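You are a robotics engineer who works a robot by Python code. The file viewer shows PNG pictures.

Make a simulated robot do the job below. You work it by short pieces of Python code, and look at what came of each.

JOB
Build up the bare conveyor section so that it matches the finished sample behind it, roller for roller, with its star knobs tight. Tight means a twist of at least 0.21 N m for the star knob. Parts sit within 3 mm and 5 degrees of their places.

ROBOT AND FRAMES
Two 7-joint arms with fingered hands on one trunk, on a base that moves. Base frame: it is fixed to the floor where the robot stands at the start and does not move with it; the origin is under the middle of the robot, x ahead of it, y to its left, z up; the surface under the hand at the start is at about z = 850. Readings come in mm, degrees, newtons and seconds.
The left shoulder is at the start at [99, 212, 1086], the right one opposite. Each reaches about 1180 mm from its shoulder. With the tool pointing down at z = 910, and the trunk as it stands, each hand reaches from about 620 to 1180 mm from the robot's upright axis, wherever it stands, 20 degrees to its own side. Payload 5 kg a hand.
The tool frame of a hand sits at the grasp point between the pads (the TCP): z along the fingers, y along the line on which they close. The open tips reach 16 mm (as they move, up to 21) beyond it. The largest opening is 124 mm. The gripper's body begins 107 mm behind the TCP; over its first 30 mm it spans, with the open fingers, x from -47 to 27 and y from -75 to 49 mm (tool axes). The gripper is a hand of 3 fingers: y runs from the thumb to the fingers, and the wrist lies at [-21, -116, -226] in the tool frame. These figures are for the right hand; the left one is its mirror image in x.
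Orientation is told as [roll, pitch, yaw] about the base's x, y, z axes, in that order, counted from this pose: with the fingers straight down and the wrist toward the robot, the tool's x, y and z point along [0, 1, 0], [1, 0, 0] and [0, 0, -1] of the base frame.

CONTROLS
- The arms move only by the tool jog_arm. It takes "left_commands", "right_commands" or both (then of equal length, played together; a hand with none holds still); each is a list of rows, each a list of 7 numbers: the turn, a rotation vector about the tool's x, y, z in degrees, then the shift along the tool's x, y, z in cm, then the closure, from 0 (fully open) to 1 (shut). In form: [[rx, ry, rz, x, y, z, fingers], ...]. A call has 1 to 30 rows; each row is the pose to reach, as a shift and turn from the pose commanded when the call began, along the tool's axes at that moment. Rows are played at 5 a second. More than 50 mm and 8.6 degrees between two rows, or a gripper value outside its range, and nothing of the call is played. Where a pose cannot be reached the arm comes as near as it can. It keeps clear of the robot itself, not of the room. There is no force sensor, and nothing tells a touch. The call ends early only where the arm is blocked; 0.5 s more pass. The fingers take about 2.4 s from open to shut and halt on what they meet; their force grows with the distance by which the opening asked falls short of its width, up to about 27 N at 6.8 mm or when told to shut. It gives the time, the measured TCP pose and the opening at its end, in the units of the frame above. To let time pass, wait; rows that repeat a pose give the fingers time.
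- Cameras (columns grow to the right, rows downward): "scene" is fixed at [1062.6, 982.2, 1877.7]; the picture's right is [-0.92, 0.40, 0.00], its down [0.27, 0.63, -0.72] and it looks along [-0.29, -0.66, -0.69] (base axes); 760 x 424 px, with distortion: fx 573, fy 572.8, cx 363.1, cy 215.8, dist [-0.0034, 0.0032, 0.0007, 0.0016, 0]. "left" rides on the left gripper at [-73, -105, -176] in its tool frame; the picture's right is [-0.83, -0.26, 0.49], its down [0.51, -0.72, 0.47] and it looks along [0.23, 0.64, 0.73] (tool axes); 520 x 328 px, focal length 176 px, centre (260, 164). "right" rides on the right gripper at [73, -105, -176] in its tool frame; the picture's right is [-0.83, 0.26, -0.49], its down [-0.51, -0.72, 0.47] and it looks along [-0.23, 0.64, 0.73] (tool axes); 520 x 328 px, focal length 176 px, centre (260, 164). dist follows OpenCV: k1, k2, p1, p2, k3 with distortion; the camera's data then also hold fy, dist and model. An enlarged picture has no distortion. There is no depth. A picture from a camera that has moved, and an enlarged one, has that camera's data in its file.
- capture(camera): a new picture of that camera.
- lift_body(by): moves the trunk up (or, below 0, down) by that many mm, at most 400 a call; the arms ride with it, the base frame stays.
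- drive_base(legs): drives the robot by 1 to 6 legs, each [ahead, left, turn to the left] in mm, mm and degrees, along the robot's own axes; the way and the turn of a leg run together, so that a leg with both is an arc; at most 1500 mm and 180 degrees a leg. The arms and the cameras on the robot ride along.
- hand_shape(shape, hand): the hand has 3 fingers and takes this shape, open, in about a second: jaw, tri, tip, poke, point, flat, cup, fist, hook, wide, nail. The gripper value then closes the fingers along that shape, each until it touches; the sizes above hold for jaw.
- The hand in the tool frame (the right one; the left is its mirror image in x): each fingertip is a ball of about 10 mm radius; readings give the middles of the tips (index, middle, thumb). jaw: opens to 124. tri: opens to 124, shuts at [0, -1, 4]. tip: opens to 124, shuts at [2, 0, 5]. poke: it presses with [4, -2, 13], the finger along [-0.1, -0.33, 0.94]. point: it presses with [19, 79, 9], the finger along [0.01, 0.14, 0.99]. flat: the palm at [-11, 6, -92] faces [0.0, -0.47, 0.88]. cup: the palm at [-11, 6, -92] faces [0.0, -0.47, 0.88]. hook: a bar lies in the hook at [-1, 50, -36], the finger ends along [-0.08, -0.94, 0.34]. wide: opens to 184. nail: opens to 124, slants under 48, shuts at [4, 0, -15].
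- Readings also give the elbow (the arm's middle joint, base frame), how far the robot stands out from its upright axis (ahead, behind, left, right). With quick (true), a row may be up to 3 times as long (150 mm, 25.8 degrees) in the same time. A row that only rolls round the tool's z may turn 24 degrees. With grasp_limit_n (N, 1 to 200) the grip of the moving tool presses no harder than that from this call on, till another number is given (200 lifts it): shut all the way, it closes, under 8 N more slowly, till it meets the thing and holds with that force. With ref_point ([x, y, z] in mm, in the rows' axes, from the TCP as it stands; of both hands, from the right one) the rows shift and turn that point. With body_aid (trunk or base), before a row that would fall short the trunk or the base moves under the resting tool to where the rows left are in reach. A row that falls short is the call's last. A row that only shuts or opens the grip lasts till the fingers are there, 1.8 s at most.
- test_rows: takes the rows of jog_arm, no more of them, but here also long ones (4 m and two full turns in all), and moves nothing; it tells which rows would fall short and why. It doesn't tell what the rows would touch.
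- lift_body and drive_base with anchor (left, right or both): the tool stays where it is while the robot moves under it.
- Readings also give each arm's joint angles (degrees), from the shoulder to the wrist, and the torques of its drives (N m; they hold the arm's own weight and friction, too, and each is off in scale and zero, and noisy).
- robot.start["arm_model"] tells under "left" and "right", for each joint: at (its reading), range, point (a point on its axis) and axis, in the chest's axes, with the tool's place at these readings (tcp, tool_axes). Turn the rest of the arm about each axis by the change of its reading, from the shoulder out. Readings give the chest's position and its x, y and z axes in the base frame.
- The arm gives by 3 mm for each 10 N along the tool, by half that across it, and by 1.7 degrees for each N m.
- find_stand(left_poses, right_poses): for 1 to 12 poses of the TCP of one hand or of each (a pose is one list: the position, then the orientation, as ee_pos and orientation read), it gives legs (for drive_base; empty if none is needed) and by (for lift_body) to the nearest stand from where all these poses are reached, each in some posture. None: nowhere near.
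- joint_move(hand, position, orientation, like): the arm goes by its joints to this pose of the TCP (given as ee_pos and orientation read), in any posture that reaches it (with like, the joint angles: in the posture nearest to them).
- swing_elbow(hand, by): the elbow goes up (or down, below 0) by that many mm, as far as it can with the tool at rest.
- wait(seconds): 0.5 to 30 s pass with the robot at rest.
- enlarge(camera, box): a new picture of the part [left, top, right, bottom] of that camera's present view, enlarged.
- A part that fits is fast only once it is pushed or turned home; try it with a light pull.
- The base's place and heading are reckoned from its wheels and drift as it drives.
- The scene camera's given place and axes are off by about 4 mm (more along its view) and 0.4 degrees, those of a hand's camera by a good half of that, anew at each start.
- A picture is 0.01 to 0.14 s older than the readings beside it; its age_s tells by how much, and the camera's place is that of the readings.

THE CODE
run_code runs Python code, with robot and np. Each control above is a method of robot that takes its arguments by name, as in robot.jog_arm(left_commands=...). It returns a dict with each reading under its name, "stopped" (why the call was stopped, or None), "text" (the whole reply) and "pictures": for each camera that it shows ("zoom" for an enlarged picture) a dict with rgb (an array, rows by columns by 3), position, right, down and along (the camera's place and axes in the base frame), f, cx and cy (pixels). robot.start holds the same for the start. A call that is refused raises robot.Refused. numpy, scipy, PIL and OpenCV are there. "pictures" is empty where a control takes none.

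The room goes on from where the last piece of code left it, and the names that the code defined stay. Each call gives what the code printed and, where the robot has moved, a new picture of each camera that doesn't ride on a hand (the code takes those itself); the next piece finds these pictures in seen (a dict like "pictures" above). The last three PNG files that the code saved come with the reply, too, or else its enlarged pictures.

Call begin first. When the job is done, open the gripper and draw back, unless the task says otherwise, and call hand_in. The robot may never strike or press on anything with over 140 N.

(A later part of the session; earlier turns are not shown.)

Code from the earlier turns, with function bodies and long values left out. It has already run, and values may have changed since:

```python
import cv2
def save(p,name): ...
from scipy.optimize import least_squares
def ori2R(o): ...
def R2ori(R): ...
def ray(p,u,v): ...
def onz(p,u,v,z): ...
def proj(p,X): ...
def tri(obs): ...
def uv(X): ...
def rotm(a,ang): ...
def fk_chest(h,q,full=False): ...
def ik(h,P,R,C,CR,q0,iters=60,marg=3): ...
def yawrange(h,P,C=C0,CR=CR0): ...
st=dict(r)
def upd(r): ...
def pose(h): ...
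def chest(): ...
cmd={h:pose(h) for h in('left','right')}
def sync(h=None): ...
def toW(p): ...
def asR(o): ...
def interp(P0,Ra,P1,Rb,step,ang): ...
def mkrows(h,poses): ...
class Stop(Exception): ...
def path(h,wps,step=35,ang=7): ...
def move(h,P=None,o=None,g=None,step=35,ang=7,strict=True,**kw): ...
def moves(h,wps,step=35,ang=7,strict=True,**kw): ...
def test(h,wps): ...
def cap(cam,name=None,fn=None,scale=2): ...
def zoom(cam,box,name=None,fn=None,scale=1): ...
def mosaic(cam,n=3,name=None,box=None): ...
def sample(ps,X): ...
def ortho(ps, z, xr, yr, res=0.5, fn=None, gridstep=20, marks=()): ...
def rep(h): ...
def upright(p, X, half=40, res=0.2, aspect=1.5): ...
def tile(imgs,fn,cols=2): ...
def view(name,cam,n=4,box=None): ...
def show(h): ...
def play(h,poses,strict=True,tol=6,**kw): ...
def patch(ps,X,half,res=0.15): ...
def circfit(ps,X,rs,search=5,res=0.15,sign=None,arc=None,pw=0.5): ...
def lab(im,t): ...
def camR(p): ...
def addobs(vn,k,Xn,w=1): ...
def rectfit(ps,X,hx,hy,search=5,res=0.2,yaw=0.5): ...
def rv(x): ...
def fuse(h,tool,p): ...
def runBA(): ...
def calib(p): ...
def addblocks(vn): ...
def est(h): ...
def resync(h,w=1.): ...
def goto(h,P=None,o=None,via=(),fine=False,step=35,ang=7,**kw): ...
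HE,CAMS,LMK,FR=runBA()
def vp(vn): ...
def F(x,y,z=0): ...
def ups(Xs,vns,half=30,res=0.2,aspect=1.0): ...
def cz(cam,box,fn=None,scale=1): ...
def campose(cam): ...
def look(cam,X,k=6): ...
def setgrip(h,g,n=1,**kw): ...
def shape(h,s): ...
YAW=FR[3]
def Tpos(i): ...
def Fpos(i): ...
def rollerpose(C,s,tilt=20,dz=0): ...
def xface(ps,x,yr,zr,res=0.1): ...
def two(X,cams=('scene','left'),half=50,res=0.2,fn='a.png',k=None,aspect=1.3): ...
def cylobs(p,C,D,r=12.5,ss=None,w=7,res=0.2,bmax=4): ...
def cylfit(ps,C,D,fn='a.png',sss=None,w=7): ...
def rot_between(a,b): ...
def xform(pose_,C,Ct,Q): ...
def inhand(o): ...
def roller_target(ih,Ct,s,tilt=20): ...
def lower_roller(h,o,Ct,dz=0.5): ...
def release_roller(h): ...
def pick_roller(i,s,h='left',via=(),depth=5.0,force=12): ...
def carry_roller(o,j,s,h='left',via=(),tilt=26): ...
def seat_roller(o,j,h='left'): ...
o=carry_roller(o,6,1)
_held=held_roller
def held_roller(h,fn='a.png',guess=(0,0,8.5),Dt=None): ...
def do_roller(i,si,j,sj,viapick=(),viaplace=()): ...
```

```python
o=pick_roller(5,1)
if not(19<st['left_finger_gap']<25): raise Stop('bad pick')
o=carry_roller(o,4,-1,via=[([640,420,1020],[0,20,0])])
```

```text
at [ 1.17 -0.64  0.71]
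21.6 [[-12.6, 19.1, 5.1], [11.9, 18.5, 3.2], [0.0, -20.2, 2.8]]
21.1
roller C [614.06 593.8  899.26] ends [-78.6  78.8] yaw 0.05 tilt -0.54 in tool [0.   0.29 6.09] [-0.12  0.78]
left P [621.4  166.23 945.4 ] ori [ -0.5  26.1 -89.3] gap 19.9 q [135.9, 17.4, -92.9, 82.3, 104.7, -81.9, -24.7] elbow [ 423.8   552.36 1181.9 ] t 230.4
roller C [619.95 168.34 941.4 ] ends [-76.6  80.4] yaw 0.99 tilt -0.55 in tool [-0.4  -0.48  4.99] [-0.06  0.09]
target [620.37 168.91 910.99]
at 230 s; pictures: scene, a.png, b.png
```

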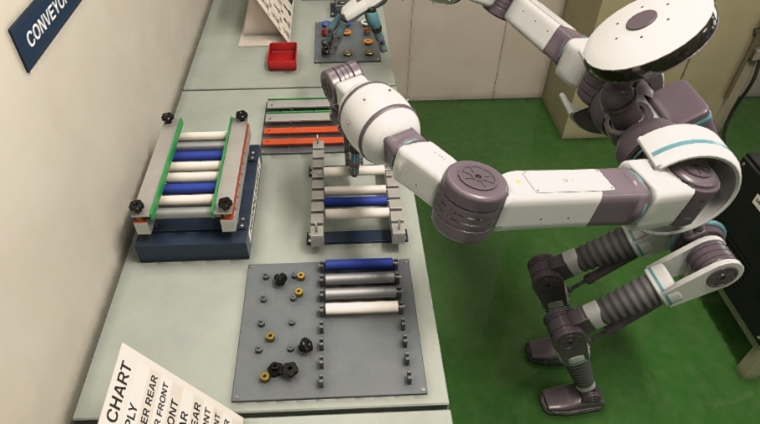

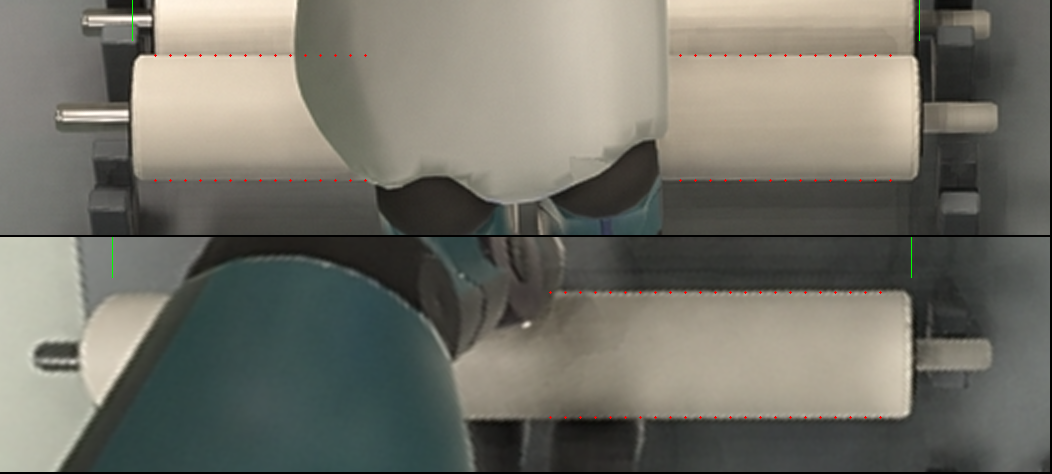

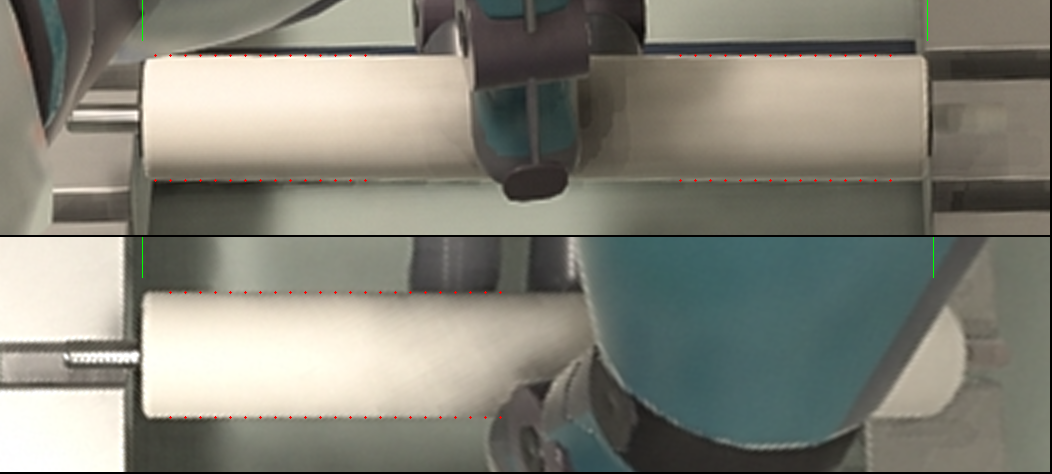

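```python
seat_roller(o,4)
do_roller(1,-1,3,-1)
```

```text
left P [617.75 164.3  916.1 ] ori [ -0.5  26.2 -89.3] gap 19.4 q [133.9, 17.6, -93.4, 83.3, 102.8, -80.4, -24.1] elbow [ 424.38  554.19 1165.8 ] t 232.2
roller C [619.54 168.08 913.11] ends [-78.2  78.6] yaw 0.93 tilt -1.1 in tool [ 1.8  -1.92  4.53] [0.22 0.57]
at [-0.46 -1.1   0.86]
19.3 [[-12.5, 18.7, 5.2], [12.1, 17.9, 4.8], [0.3, -21.9, 3.7]]
19.5
roller C [616.72 427.12 900.49] ends [-79.   80.4] yaw 1.18 tilt -0.48 in tool [-0.   -1.5   5.43] [-0.33  0.61]
ends doubtful
left P [620.41 126.11 946.4 ] ori [  0.7  26.1 -89.5] gap 17.8 q [137.1, 13.1, -93.8, 79.8, 104.9, -80.6, -23.9] elbow [ 430.35  521.35 1186.7 ] t 250.9
roller C [620.17 128.39 939.95] ends [-78.   80.4] yaw 0.8 tilt 1.31 in tool [-0.   -0.61  7.16] [-0.86 -0.29]
target [620.86 126.91 910.99]
left P [618.77 122.59 916.7 ] ori [ -0.9  26.2 -90.3] gap 17.8 q [134.7, 12.8, -94.1, 79.4, 104.2, -80.1, -24.1] elbow [ 433.63  515.86 1164.  ] t 252.4
roller C [620.17 126.11 907.95] ends [-82.2  80.6] yaw 0.78 tilt 0.07 in tool [1.5  0.55 9.37] [-1.01 -0.54]
ends doubtful
Traceback (most recent call last):
  File "code36", line 3, in <module>
    do_roller(1,-1,3,-1)
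    ~~~~~~~~~^^^^^^^^^^^
  File "code34", line 12, in do_roller
    seat_roller(o,j)
    ~~~~~~~~~~~^^^^^
  File "code33", line 10, in seat_roller
    else: raise Stop('not seated')
          ^^^^^^^^^^^^^^^^^^^^^^^^
Stop: not seated
at 252 s; pictures: scene, a.png, b.png, c.png
```

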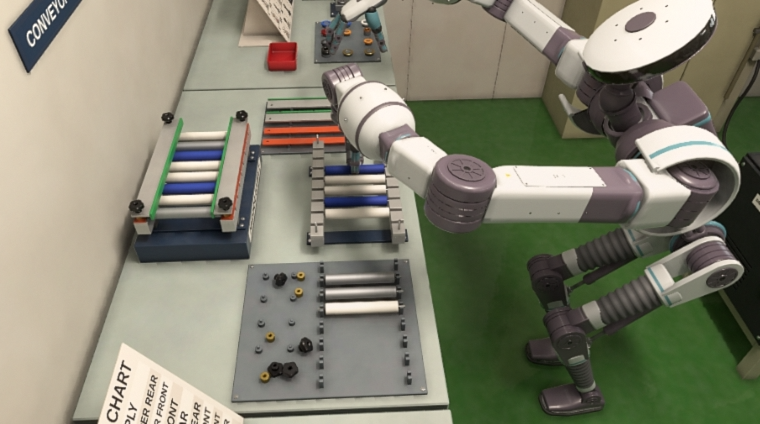

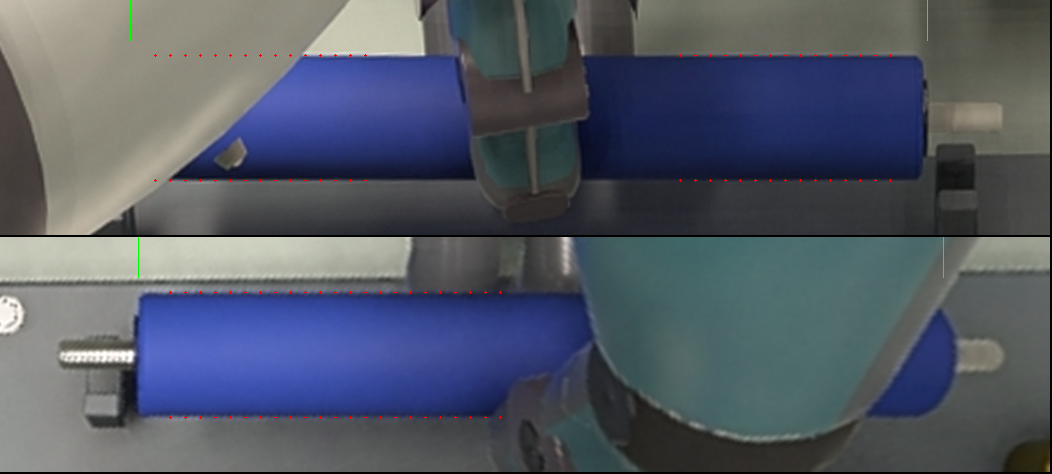

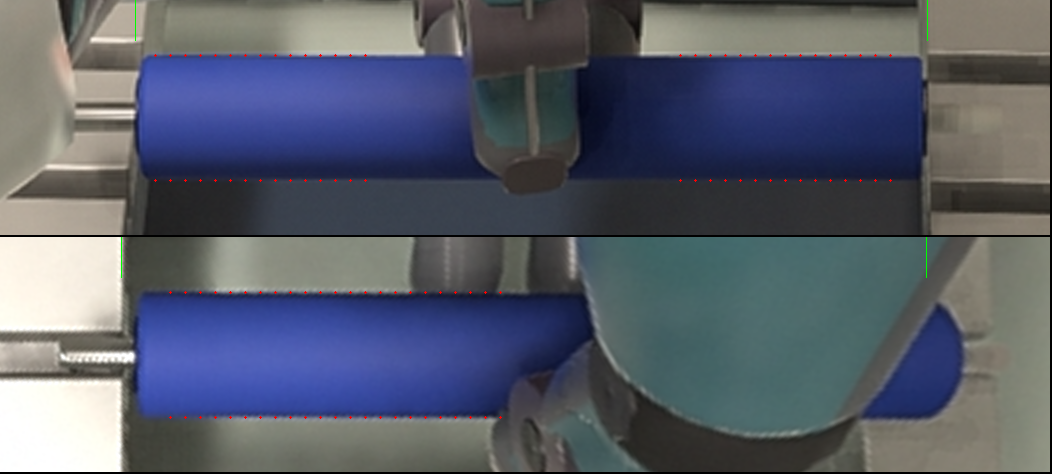

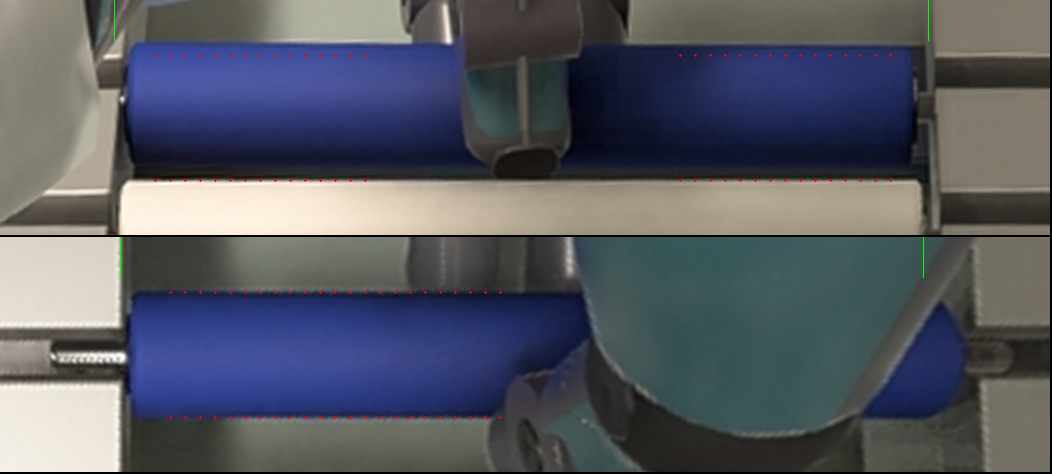

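```python
release_roller('left')
o=pick_roller(2,-1,depth=4.0,force=15)
```

```text
at [ 0.42 -1.32  1.41]
22.2 [[-12.3, 18.2, 3.8], [12.4, 18.7, 5.6], [-0.2, -21.2, 3.0]]
21.8
roller C [616.49 468.21 899.95] ends [-75.8  77.4] yaw 0.52 tilt 0.02 in tool [ 0.   -0.26  5.17] [-0.  0.]
ends doubtful
at 264 s; pictures: scene, a.png
```

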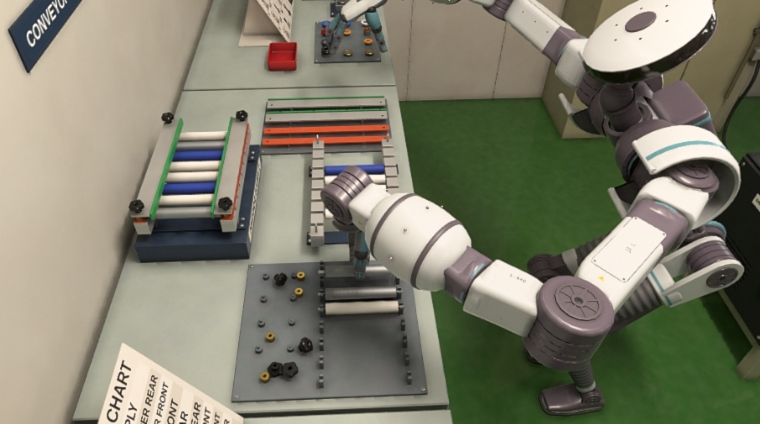

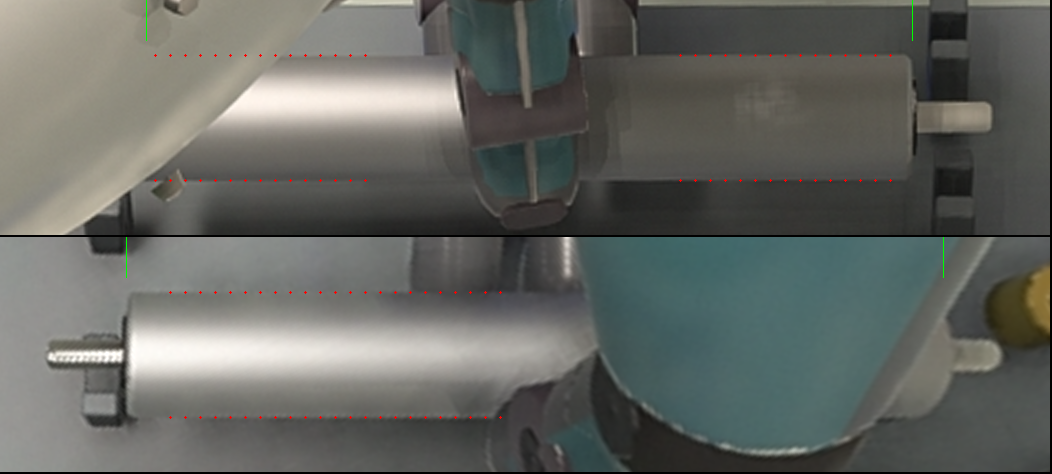

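```python
o=carry_roller(o,2,-1)
```

```text
left P [622.82  83.01 944.8 ] ori [  0.2  26.2 -89.5] gap 22.6 q [136.3, 8.2, -93.4, 75.1, 104.9, -80.8, -23.4] elbow [ 433.68  478.07 1182.6 ] t 269.8
roller C [621.6   84.98 941.27] ends [-80.8  78. ] yaw 1.3 tilt 0.8 in tool [-0.   -0.26  4.97] [-1.05 -0.21]
target [621.35  84.91 910.99]
at 270 s; pictures: scene, b.png
```

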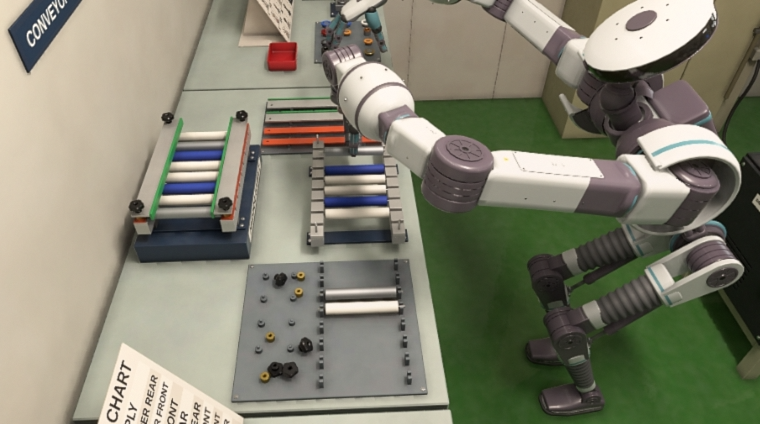

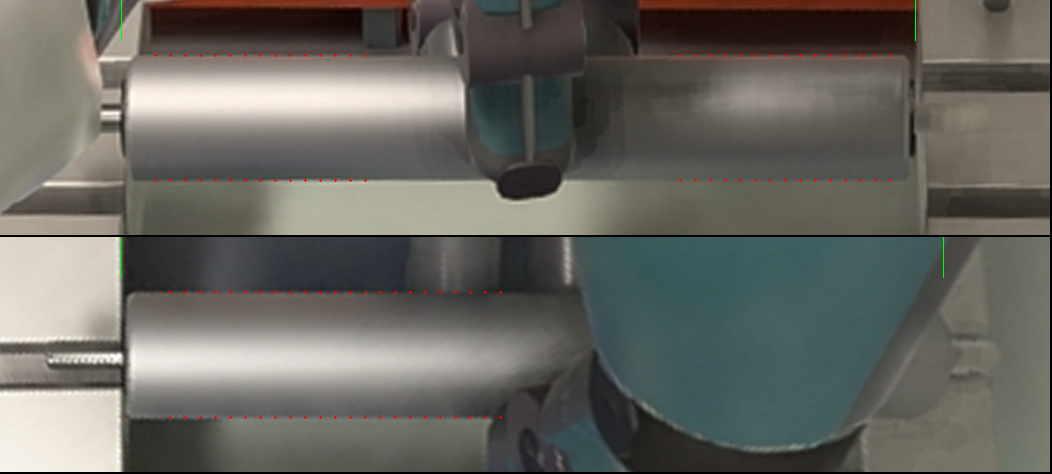

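```python
def seat_roller(o,j,h='left'):
    c=inhand(o)[0];lower_roller(h,o,Fpos(j))
    Pt,Rt=est(h);C=Pt+Rt@c;print('by pose',C-Fpos(j))
    o=held_roller(h,'c.png',guess=c)
    if abs(C[2]-911)<2.5 and o[0][2]<914: release_roller(h)
    else: raise Stop('not seated')
seat_roller(o,2)
o=pick_roller(3,-1,depth=4.0,force=15)
if not(19<st['left_finger_gap']<25): raise Stop('bad pick')
o=carry_roller(o,8,1,via=[([640,440,1020],[0,20,0])])
```

```text
left P [622.88  82.29 915.6 ] ori [ -1.   26.1 -90.5] gap 21.7 q [134.0, 8.1, -93.8, 74.9, 103.8, -80.1, -24.0] elbow [ 439.25  479.46 1165.4 ] t 271.3
by pose [-0.89 -0.68  0.28]
roller C [620.45  84.25 910.13] ends [-78.  82.] yaw 0.32 tilt -1.5 in tool [-1.1   0.25  6.  ] [-0.05  0.71]
ends doubtful
at [-0.1  -0.89  1.14]
21.2 [[-12.2, 17.8, 4.3], [12.2, 17.9, 4.4], [0.3, -21.8, 3.8]]
20.9
roller C [615.52 512.49 901.17] ends [-79.8  78. ] yaw 1.16 tilt 0.46 in tool [ 0.   -1.82  4.09] [-0.14 -0.43]
left P [618.09 338.38 943.7 ] ori [-0.6 26.2 90.5] gap 20.9 q [143.3, 36.8, -102.3, 99.9, 98.1, -95.4, 151.7] elbow [ 352.85  704.55 1217.6 ] t 291.5
roller C [617.76 335.37 939.71] ends [-79.2  79.4] yaw -0.45 tilt 0.94 in tool [-0.6  -1.23  5.1 ] [-1.25  0.23]
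target [618.41 336.9  910.99]
at 292 s; pictures: scene, c.png, a.png, b.png
```

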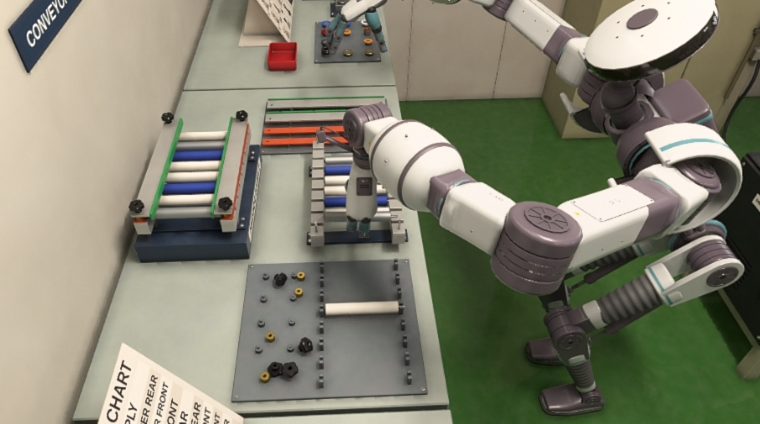

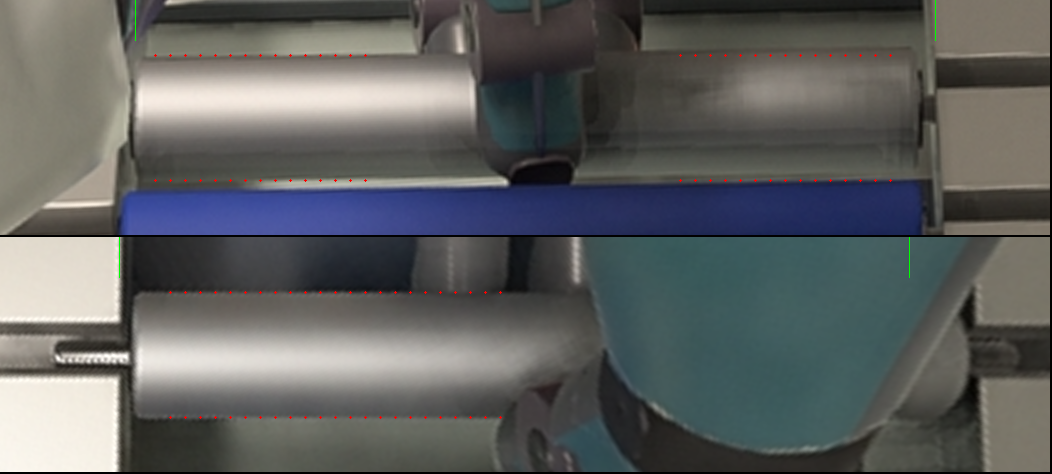

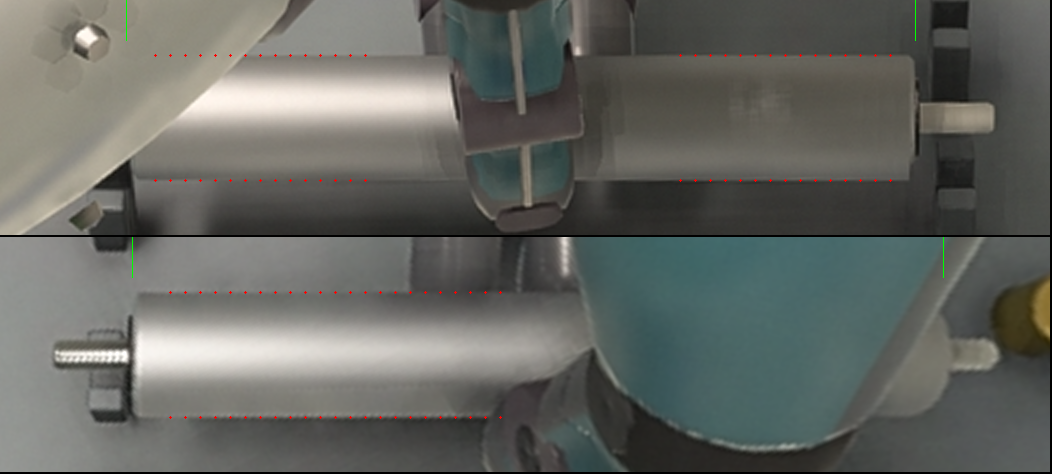

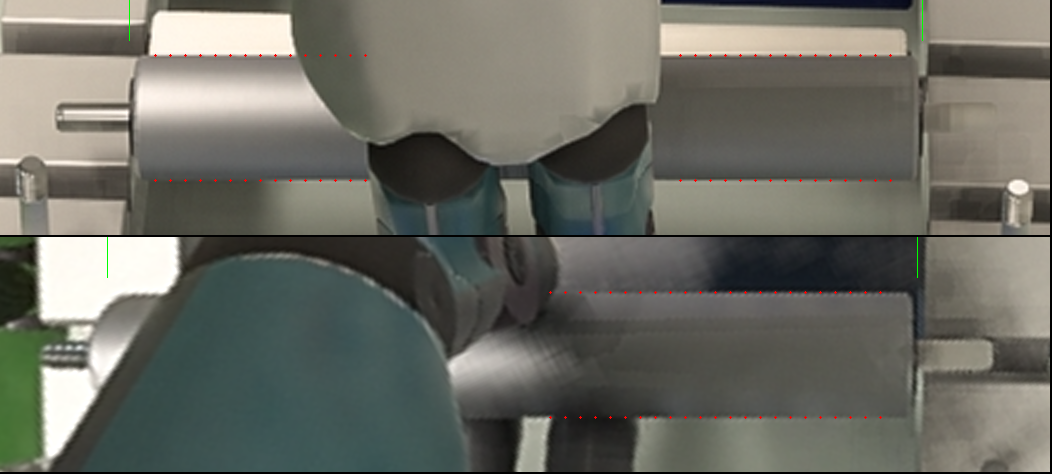

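```python
seat_roller(o,8)
o=pick_roller(4,-1,depth=4.0,force=15,via=[([640,440,1020],[0,20,0])])
if not(19<st['left_finger_gap']<25): raise Stop('bad pick')
o=carry_roller(o,1,-1)
```

```text
left P [618.18 339.81 915.6 ] ori [ 0.5 26.2 92. ] gap 20.8 q [142.0, 36.5, -103.8, 99.7, 97.8, -93.9, 152.6] elbow [ 354.32  702.11 1207.1 ] t 293.2
by pose [ 0.68 -0.21  0.8 ]
roller C [619.08 336.72 911.26] ends [-79.6  80.4] yaw 0.52 tilt -0.14 in tool [-1.   -0.97  5.56] [-1.18  0.36]
ends doubtful
at [ 0.76 -1.79  1.74]
20.0 [[-12.2, 18.6, 4.8], [11.3, 17.7, 4.8], [0.5, -21.2, 2.7]]
20.0
roller C [615.73 552.67 899.51] ends [-81.2  76. ] yaw 0.97 tilt -0.55 in tool [-0.   -0.07  6.67] [-0.37  0.36]
left P [624.03  41.06 946.7 ] ori [  0.5  26.1 -89.7] gap 20.0 q [135.9, 3.2, -93.5, 70.2, 104.8, -80.7, -23.6] elbow [ 436.73  436.93 1187.  ] t 316.0
roller C [620.29  43.63 943.09] ends [-77.4  79.4] yaw 0.3 tilt -0.25 in tool [-2.3  -1.19  4.92] [0.08 0.73]
target [621.84  42.92 910.99]
at 316 s; pictures: scene, c.png, a.png, b.png
```

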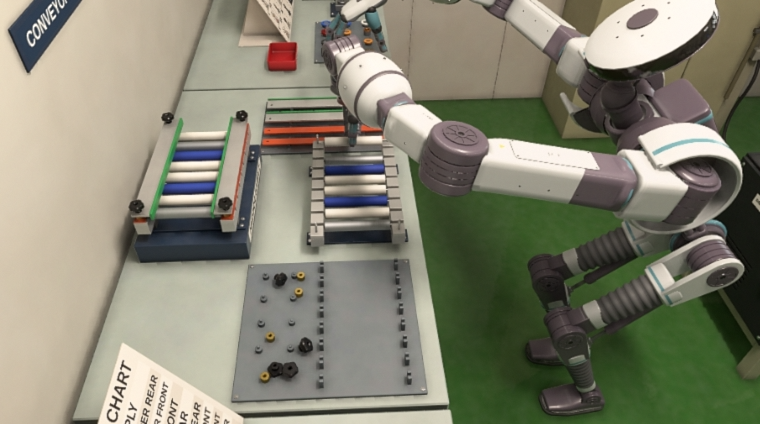

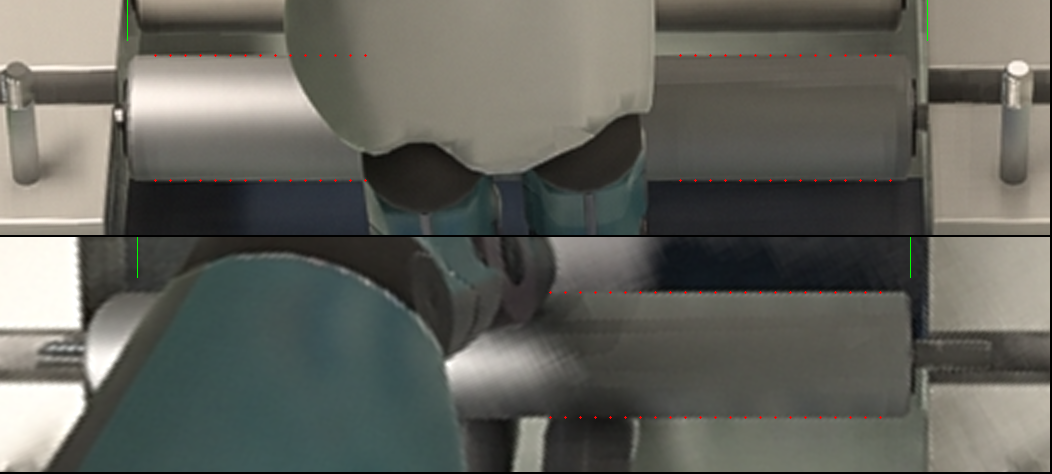

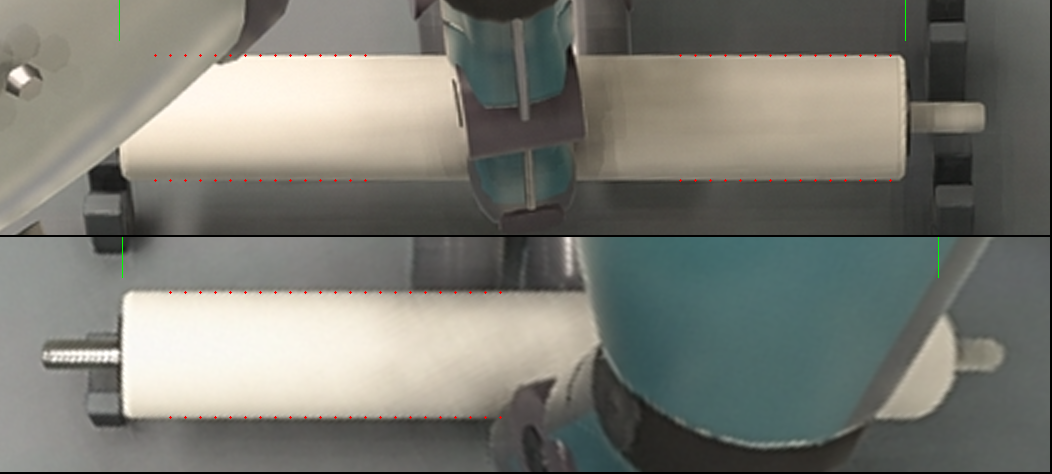

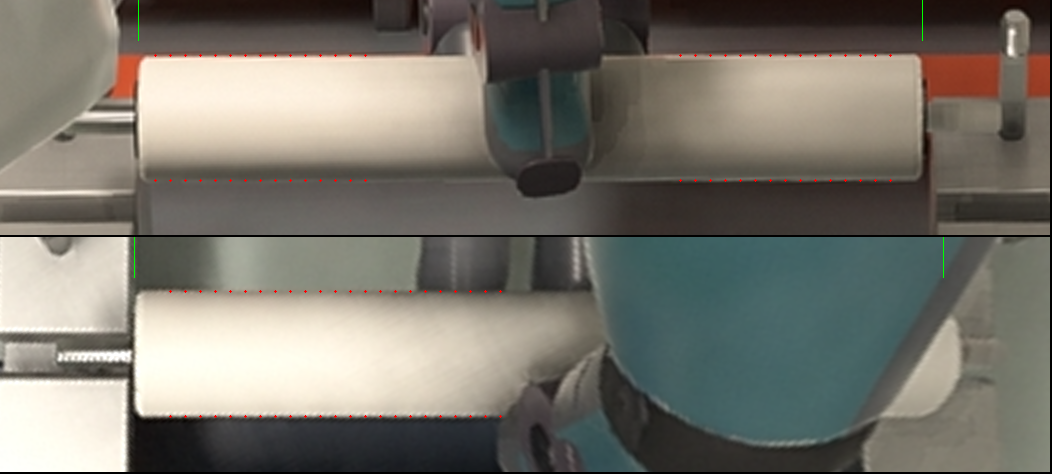

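```python
seat_roller(o,1)
goto('left',[600,420,1040],[0,20,0],via=[([620,200,1040],[0,20,-50])])
def cmos(cam,n=4,box=None):
    box=box or {'left':(200,0,520,328),'right':(0,0,320,328),'scene':(100,80,440,424)}[cam]
    return [calib(p) for p in mosaic(cam,n,None,box)]
m=cmos('left');a=ortho(m,911,(490,750),(-10,390),0.45)
goto('left',[600,640,1060],[0,10,0])
ms=cmos('scene',5,(250,80,420,260));b=ortho(ms,911,(490,750),(-10,390),0.45)
tile([a,b],'a.png',1)
ortho(ms,874,(490,900),(-300,-20),0.4,'b.png')
ims=[]
for vn in('Le','Lb','Rd','Lj'):
    for X in([860,-110,870],[780,-110,865],[860,-200,870]):
        im=upright(vp(vn),X,40,0.25,1.3)
        if (im.sum(2)==0).mean()<0.15: ims.append(lab(im,vn))
tile(ims,'c.png',3)
```

```text
left P [622.98  40.44 914.3 ] ori [  0.5  26.1 -89.1] gap 20.0 q [133.7, 3.4, -94.1, 70.9, 102.8, -79.0, -22.7] elbow [ 440.74  438.47 1167.4 ] t 317.8
by pose [-0.74 -0.29  0.04]
roller C [621.09  42.8  912.05] ends [-78.4  78.4] yaw 0.94 tilt 0.09 in tool [-1.   -1.79  4.1 ] [-0.19  0.47]
at 327 s; pictures: scene, a.png, b.png, c.png
```

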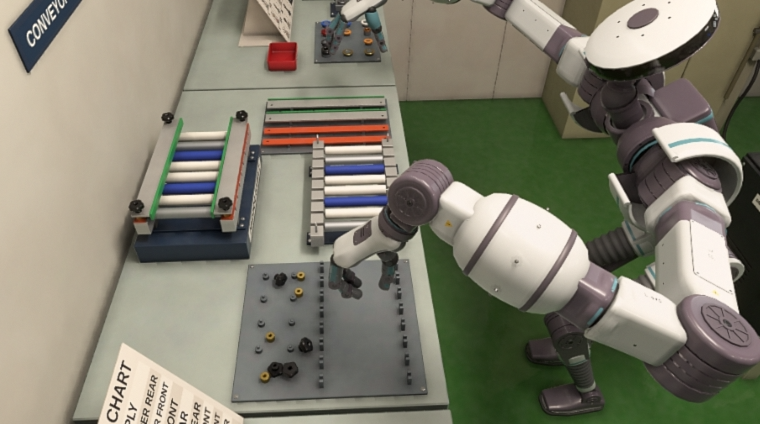

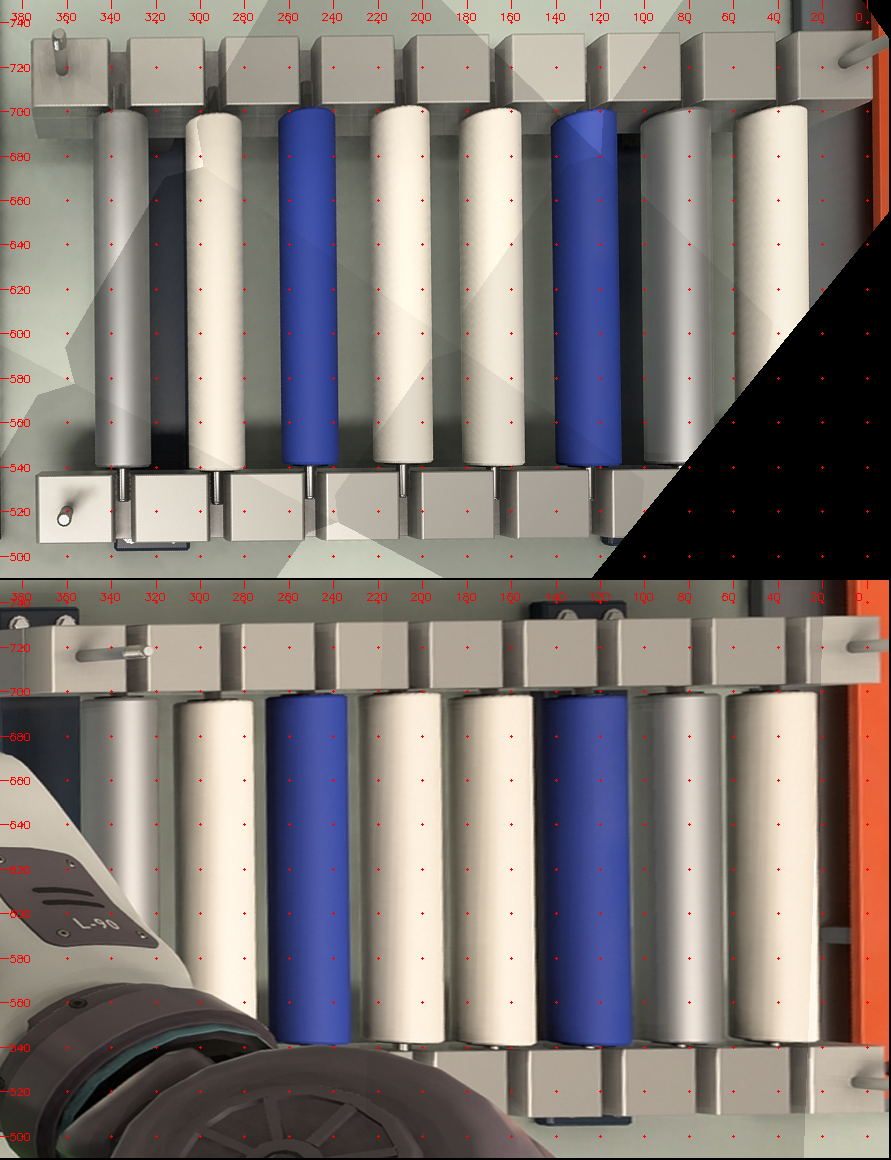

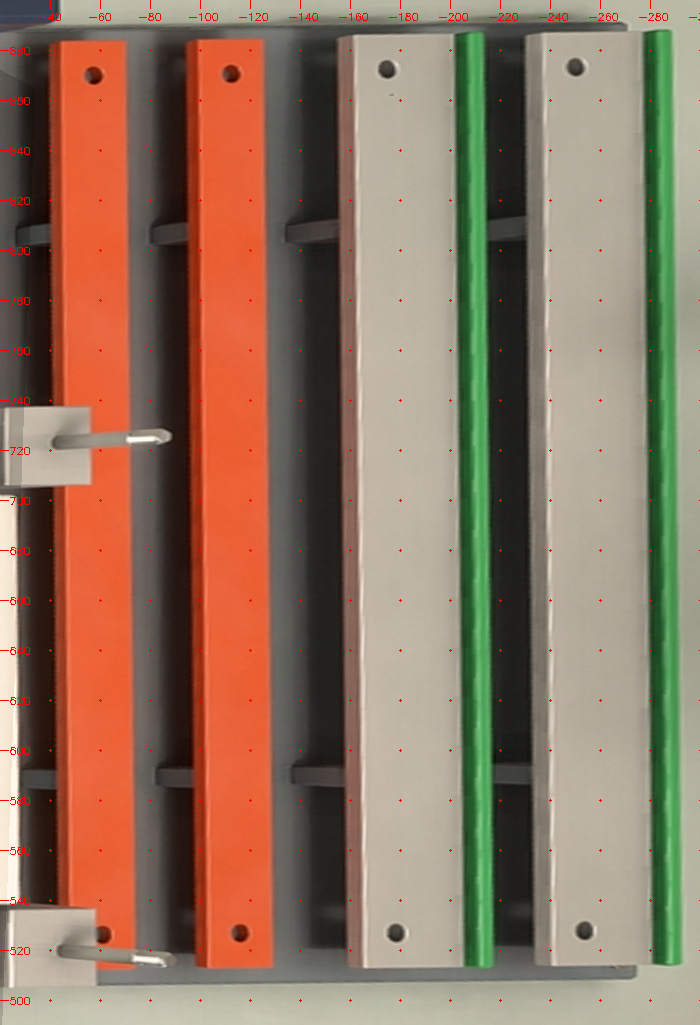

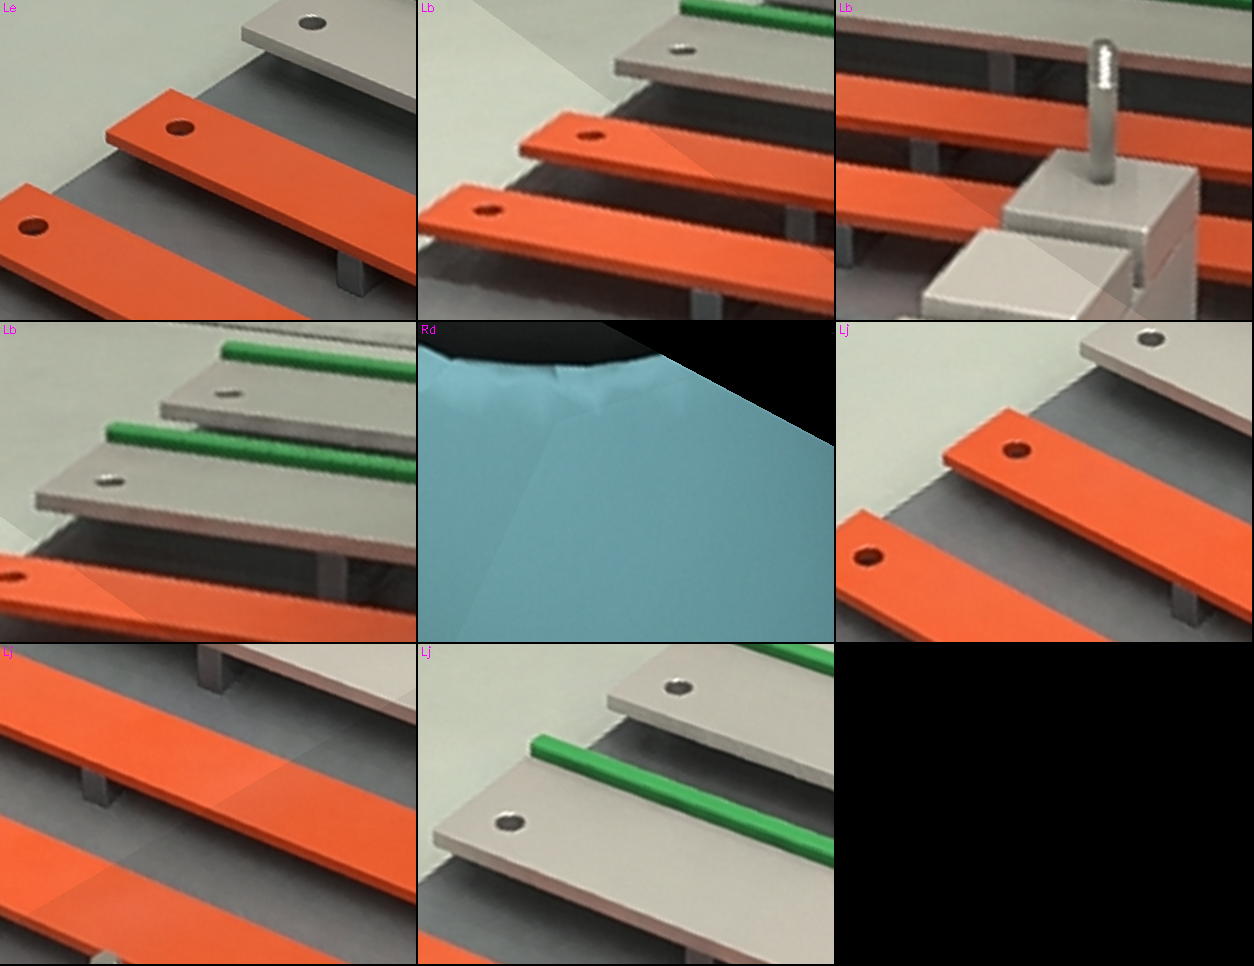

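```python
shape('right','tri')
goto('right',[640,60,1090],[33,0,0],via=[([620,-100,1090],[10,0,0],0.73)],fine=True);show('right')
def toolview(p,h,pose_,axis='x',ar=(-85,85),br=(-110,25),off=0,res=0.25):
    P,R=pose_;a=np.arange(ar[1],ar[0],-res);b=np.arange(br[0],br[1],res)
    B,A=np.meshgrid(b,a,indexing='ij');O=np.full_like(A,off)
    G=(np.stack([O,A,B],-1) if axis=='x' else np.stack([A,O,B],-1))@R.T+P
    im=sample(p,G)
    for x in range(-200,201,10):
        for z in range(-200,201,10):
            j,i=int((ar[1]-x)/res),int((z-br[0])/res)
            if 0<=j<im.shape[1] and 0<=i<im.shape[0]: cv2.drawMarker(im,(j,i),(255,0,0) if x and z else (255,255,0),cv2.MARKER_CROSS,3,1)
    return im
pz=est('right');ims=[toolview(look('scene',pz[0]+pz[1]@[0,0,-42],5),'right',pz)];print(st['right_fingertips'])
shape('right','tip');setgrip('right',0.73,2);pz=est('right');ims+=[toolview(look('scene',pz[0]+pz[1]@[0,0,-42],5),'right',pz)];print(st['right_fingertips'])
shape('right','tri');setgrip('right',0.73,2)
tile(ims,'a.png',2)
```

```text
right P [ 640.12   61.38 1090.7 ] ori [33.3  0.   0.1] gap 35.2 q [125.0, 60.1, -68.7, 109.1, -94.8, 63.1, -117.5] elbow [ 232.91 -376.54 1114.2 ] t 331.2
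[[12.4, 25.5, 5.2], [-12.9, 26.5, 4.9], [-0.6, -28.0, 2.8]]
[[1.1, 25.8, 6.0], [-12.7, -5.2, -55.8], [0.0, -27.5, 3.8]]
at 338 s; pictures: scene, a.png
```

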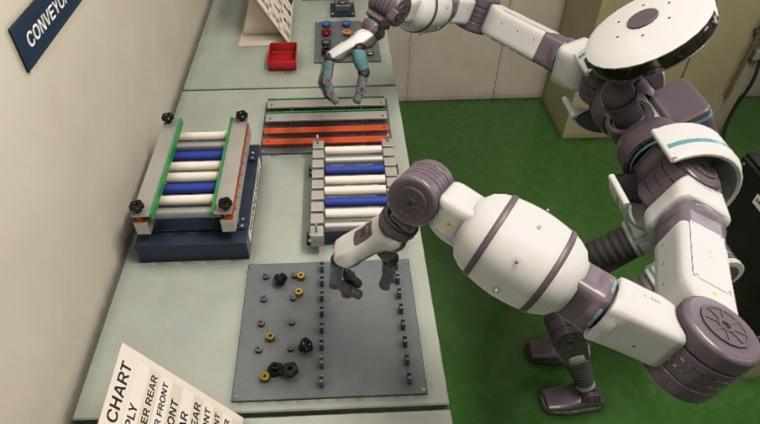

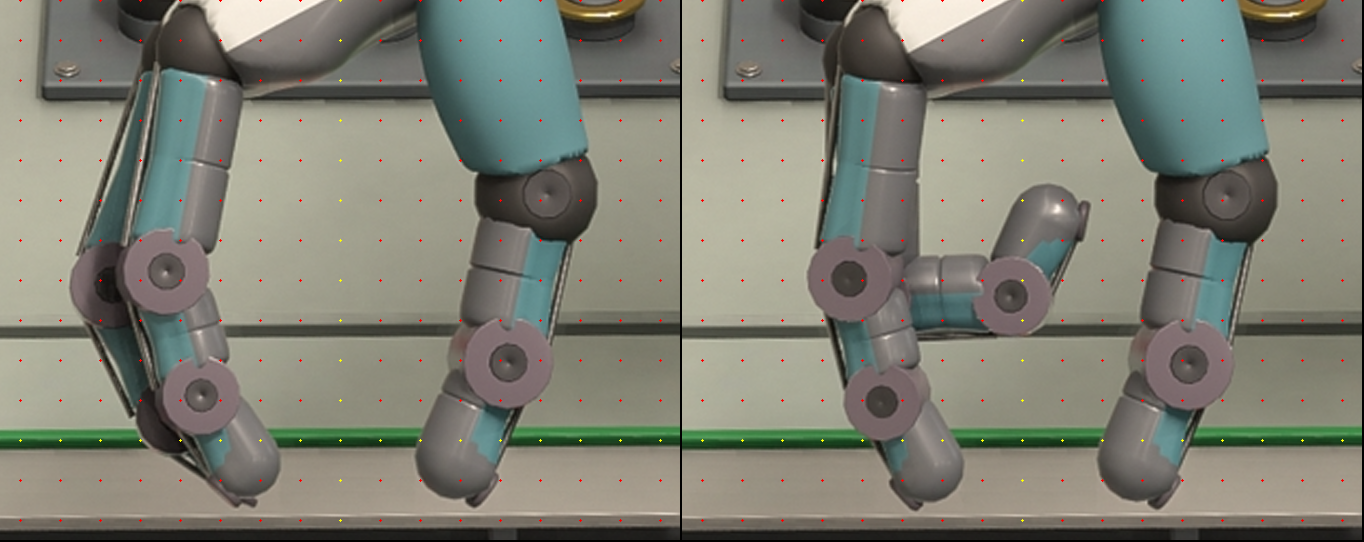

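```python
def barpose(a,b,yaw,pitch,z,yoff=0):
    c=(LMK[a]+LMK[b])/2;d=LMK[a]-LMK[b];y=np.degrees(np.arctan2(d[1],d[0]))
    R=ori2R([0,pitch,yaw+y]);P=np.array([c[0],c[1],z])+rv([0,0,y])@[0,yoff,0]-R@[0,0,4.4]
    return P,R
P,R=barpose('o1f','o1n',-90,-4,871.7);print(P)
goto('right',P+[0,0,25],R,via=[([640,-20,1060],[0,0,-20],0.74),(P+[0,0,130],R)],fine=True);show('right')
move('right',P+[0,0,5],R,step=8);resync('right',0.6);move('right',P,R);print(est('right')[0]-P,st['right_finger_gap'])
two(P,('scene','right'),half=50,res=0.2)
```

```text
[698.   -58.95 876.09]
right P [698.23 -57.92 898.1 ] ori [  0.   -3.6 -89.5] gap 32.0 q [144.6, 34.0, -118.6, 87.6, -100.1, 104.2, -42.9] elbow [ 357.55 -219.33 1229.8 ] t 343.6
[-0.25 -0.09  0.73] 32.0
at 345 s; pictures: scene, a.png
```

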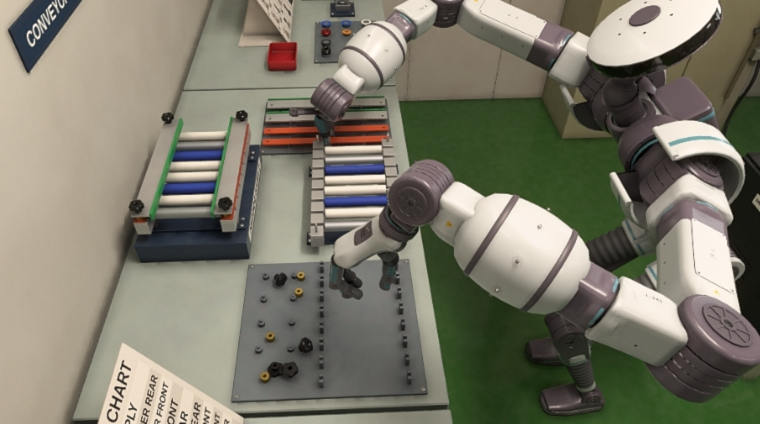

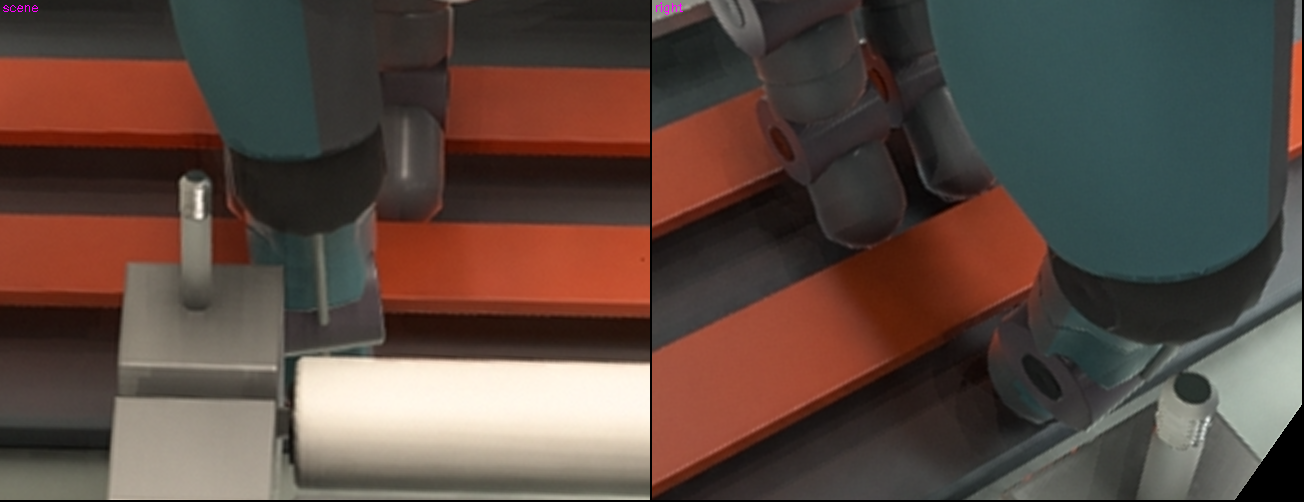

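```python
def barfit(h,guess,cams,fn='a.png',search=6,zsig=3.,verbose=True):
    # guess: two world points ; cams: list of (camera, hole index)
    obs=[];ims=[];A=np.array(guess,float)
    for cam,i in cams:
        p=look(cam,A[i],6);o=circfit(p,A[i],[3.75],search,0.15,sign=1)
        if o is None: print('no view',cam,i);continue
        ims.append(lab(cv2.resize(o[2],(200,200)),'%s %d %.1f'%(cam,i,o[1])))
        d=o[0]-p['position'];obs.append((i,p['position'],d/np.linalg.norm(d),0.25 if cam=='scene' else 0.6,cam))
    def res(x):
        X=x.reshape(2,3);r=[np.cross(X[i]-o,d)/s for i,o,d,s,c in obs]
        return np.r_[np.concatenate(r),(np.linalg.norm(X[0]-X[1])-344.1)/0.15,(X[:,2].mean()-A[:,2].mean())/zsig,(X-A).ravel()/15]
    s=least_squares(res,A.ravel());X=s.x.reshape(2,3)
    if verbose: print('holes',X[0],X[1],'res',[(c,i,round(float(np.linalg.norm(np.cross(X[i]-o,d))),2)) for i,o,d,s_,c in obs])
    if fn:tile(ims,fn,len(ims))
    return X
move('right',P-[0,0,0.7],R)
setgrip('right',1,1,grasp_limit_n=18);setgrip('right',1,2);print(st['right_finger_gap'],st['right_fingertips'])
Pt,Rt=est('right');IH=(np.array([LMK['o1f'],LMK['o1n']])-Pt)@Rt;print(IH)
move('right',P+[0,0,20],R,step=6);print(st['right_finger_gap'])
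Pt,Rt=est('right');X=barfit('right',Pt+IH@Rt.T,[('scene',0),('right',0),('scene',1)],zsig=1);print((X-Pt)@Rt)
two(Pt,('scene','right'),half=50,res=0.2,fn='b.png')
```

```text
23.1 [[13.0, 19.1, 3.7], [-11.7, 18.8, 3.9], [0.4, -22.1, 2.4]]
[[ 174.05    0.92    1.61]
 [-170.04    1.65    1.95]]
22.5
holes [870.05 -56.07 895.58] [525.85 -65.09 895.86] res [('scene', 0, 0.43), ('right', 0, 2.04), ('scene', 1, 0.6)]
[[ 171.09   -2.42   -1.34]
 [-173.18    3.23   -1.03]]
at 349 s; pictures: scene, a.png, b.png
```

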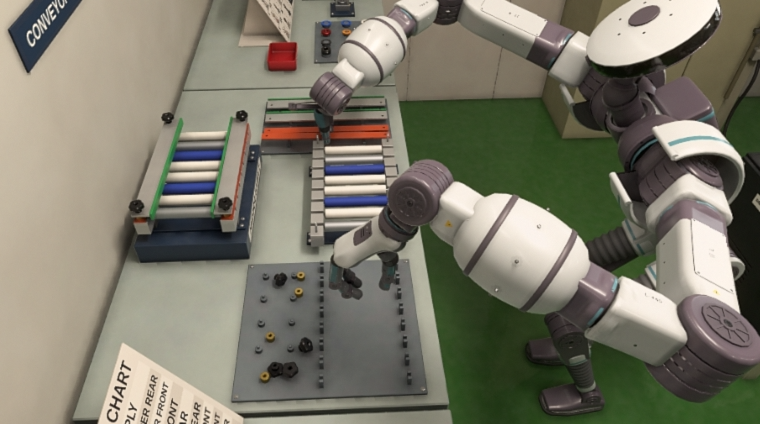

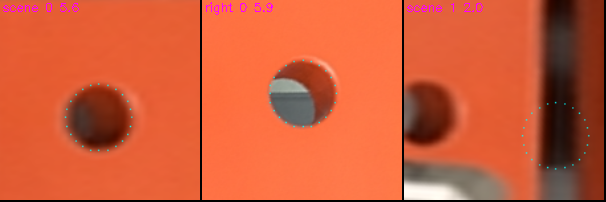

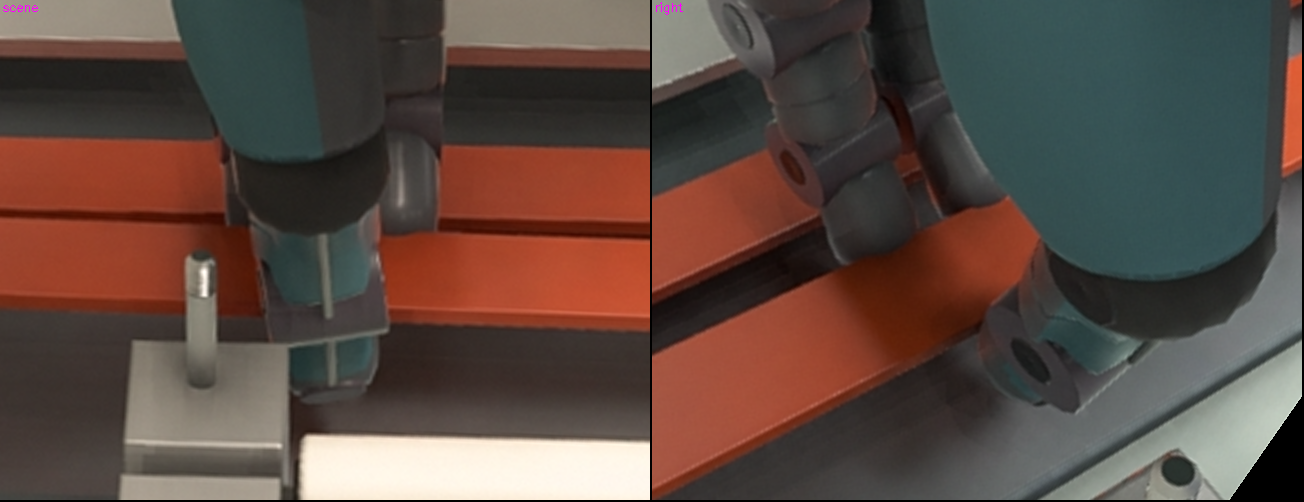

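```python
X=barfit('right',Pt+IH@Rt.T,[('scene',0),('right',0),('scene',1)],search=13,zsig=3);IH=(X-Pt)@Rt;print(IH)
X=barfit('right',X,[('scene',0),('right',0),('scene',1)],search=3,zsig=3);IH=(X-Pt)@Rt;print(IH)
```

```text
holes [870.82 -57.17 894.79] [526.82 -61.21 888.04] res [('scene', 0, 0.31), ('right', 0, 1.63), ('scene', 1, 0.04)]
[[ 171.86   -1.38   -0.48]
 [-172.16   -1.2     6.48]]
holes [870.79 -57.03 894.87] [526.79 -61.19 887.86] res [('scene', 0, 0.29), ('right', 0, 1.64), ('scene', 1, 0.0)]
[[ 171.83   -1.51   -0.57]
 [-172.19   -1.23    6.66]]
at 349 s; pictures: a.png
```

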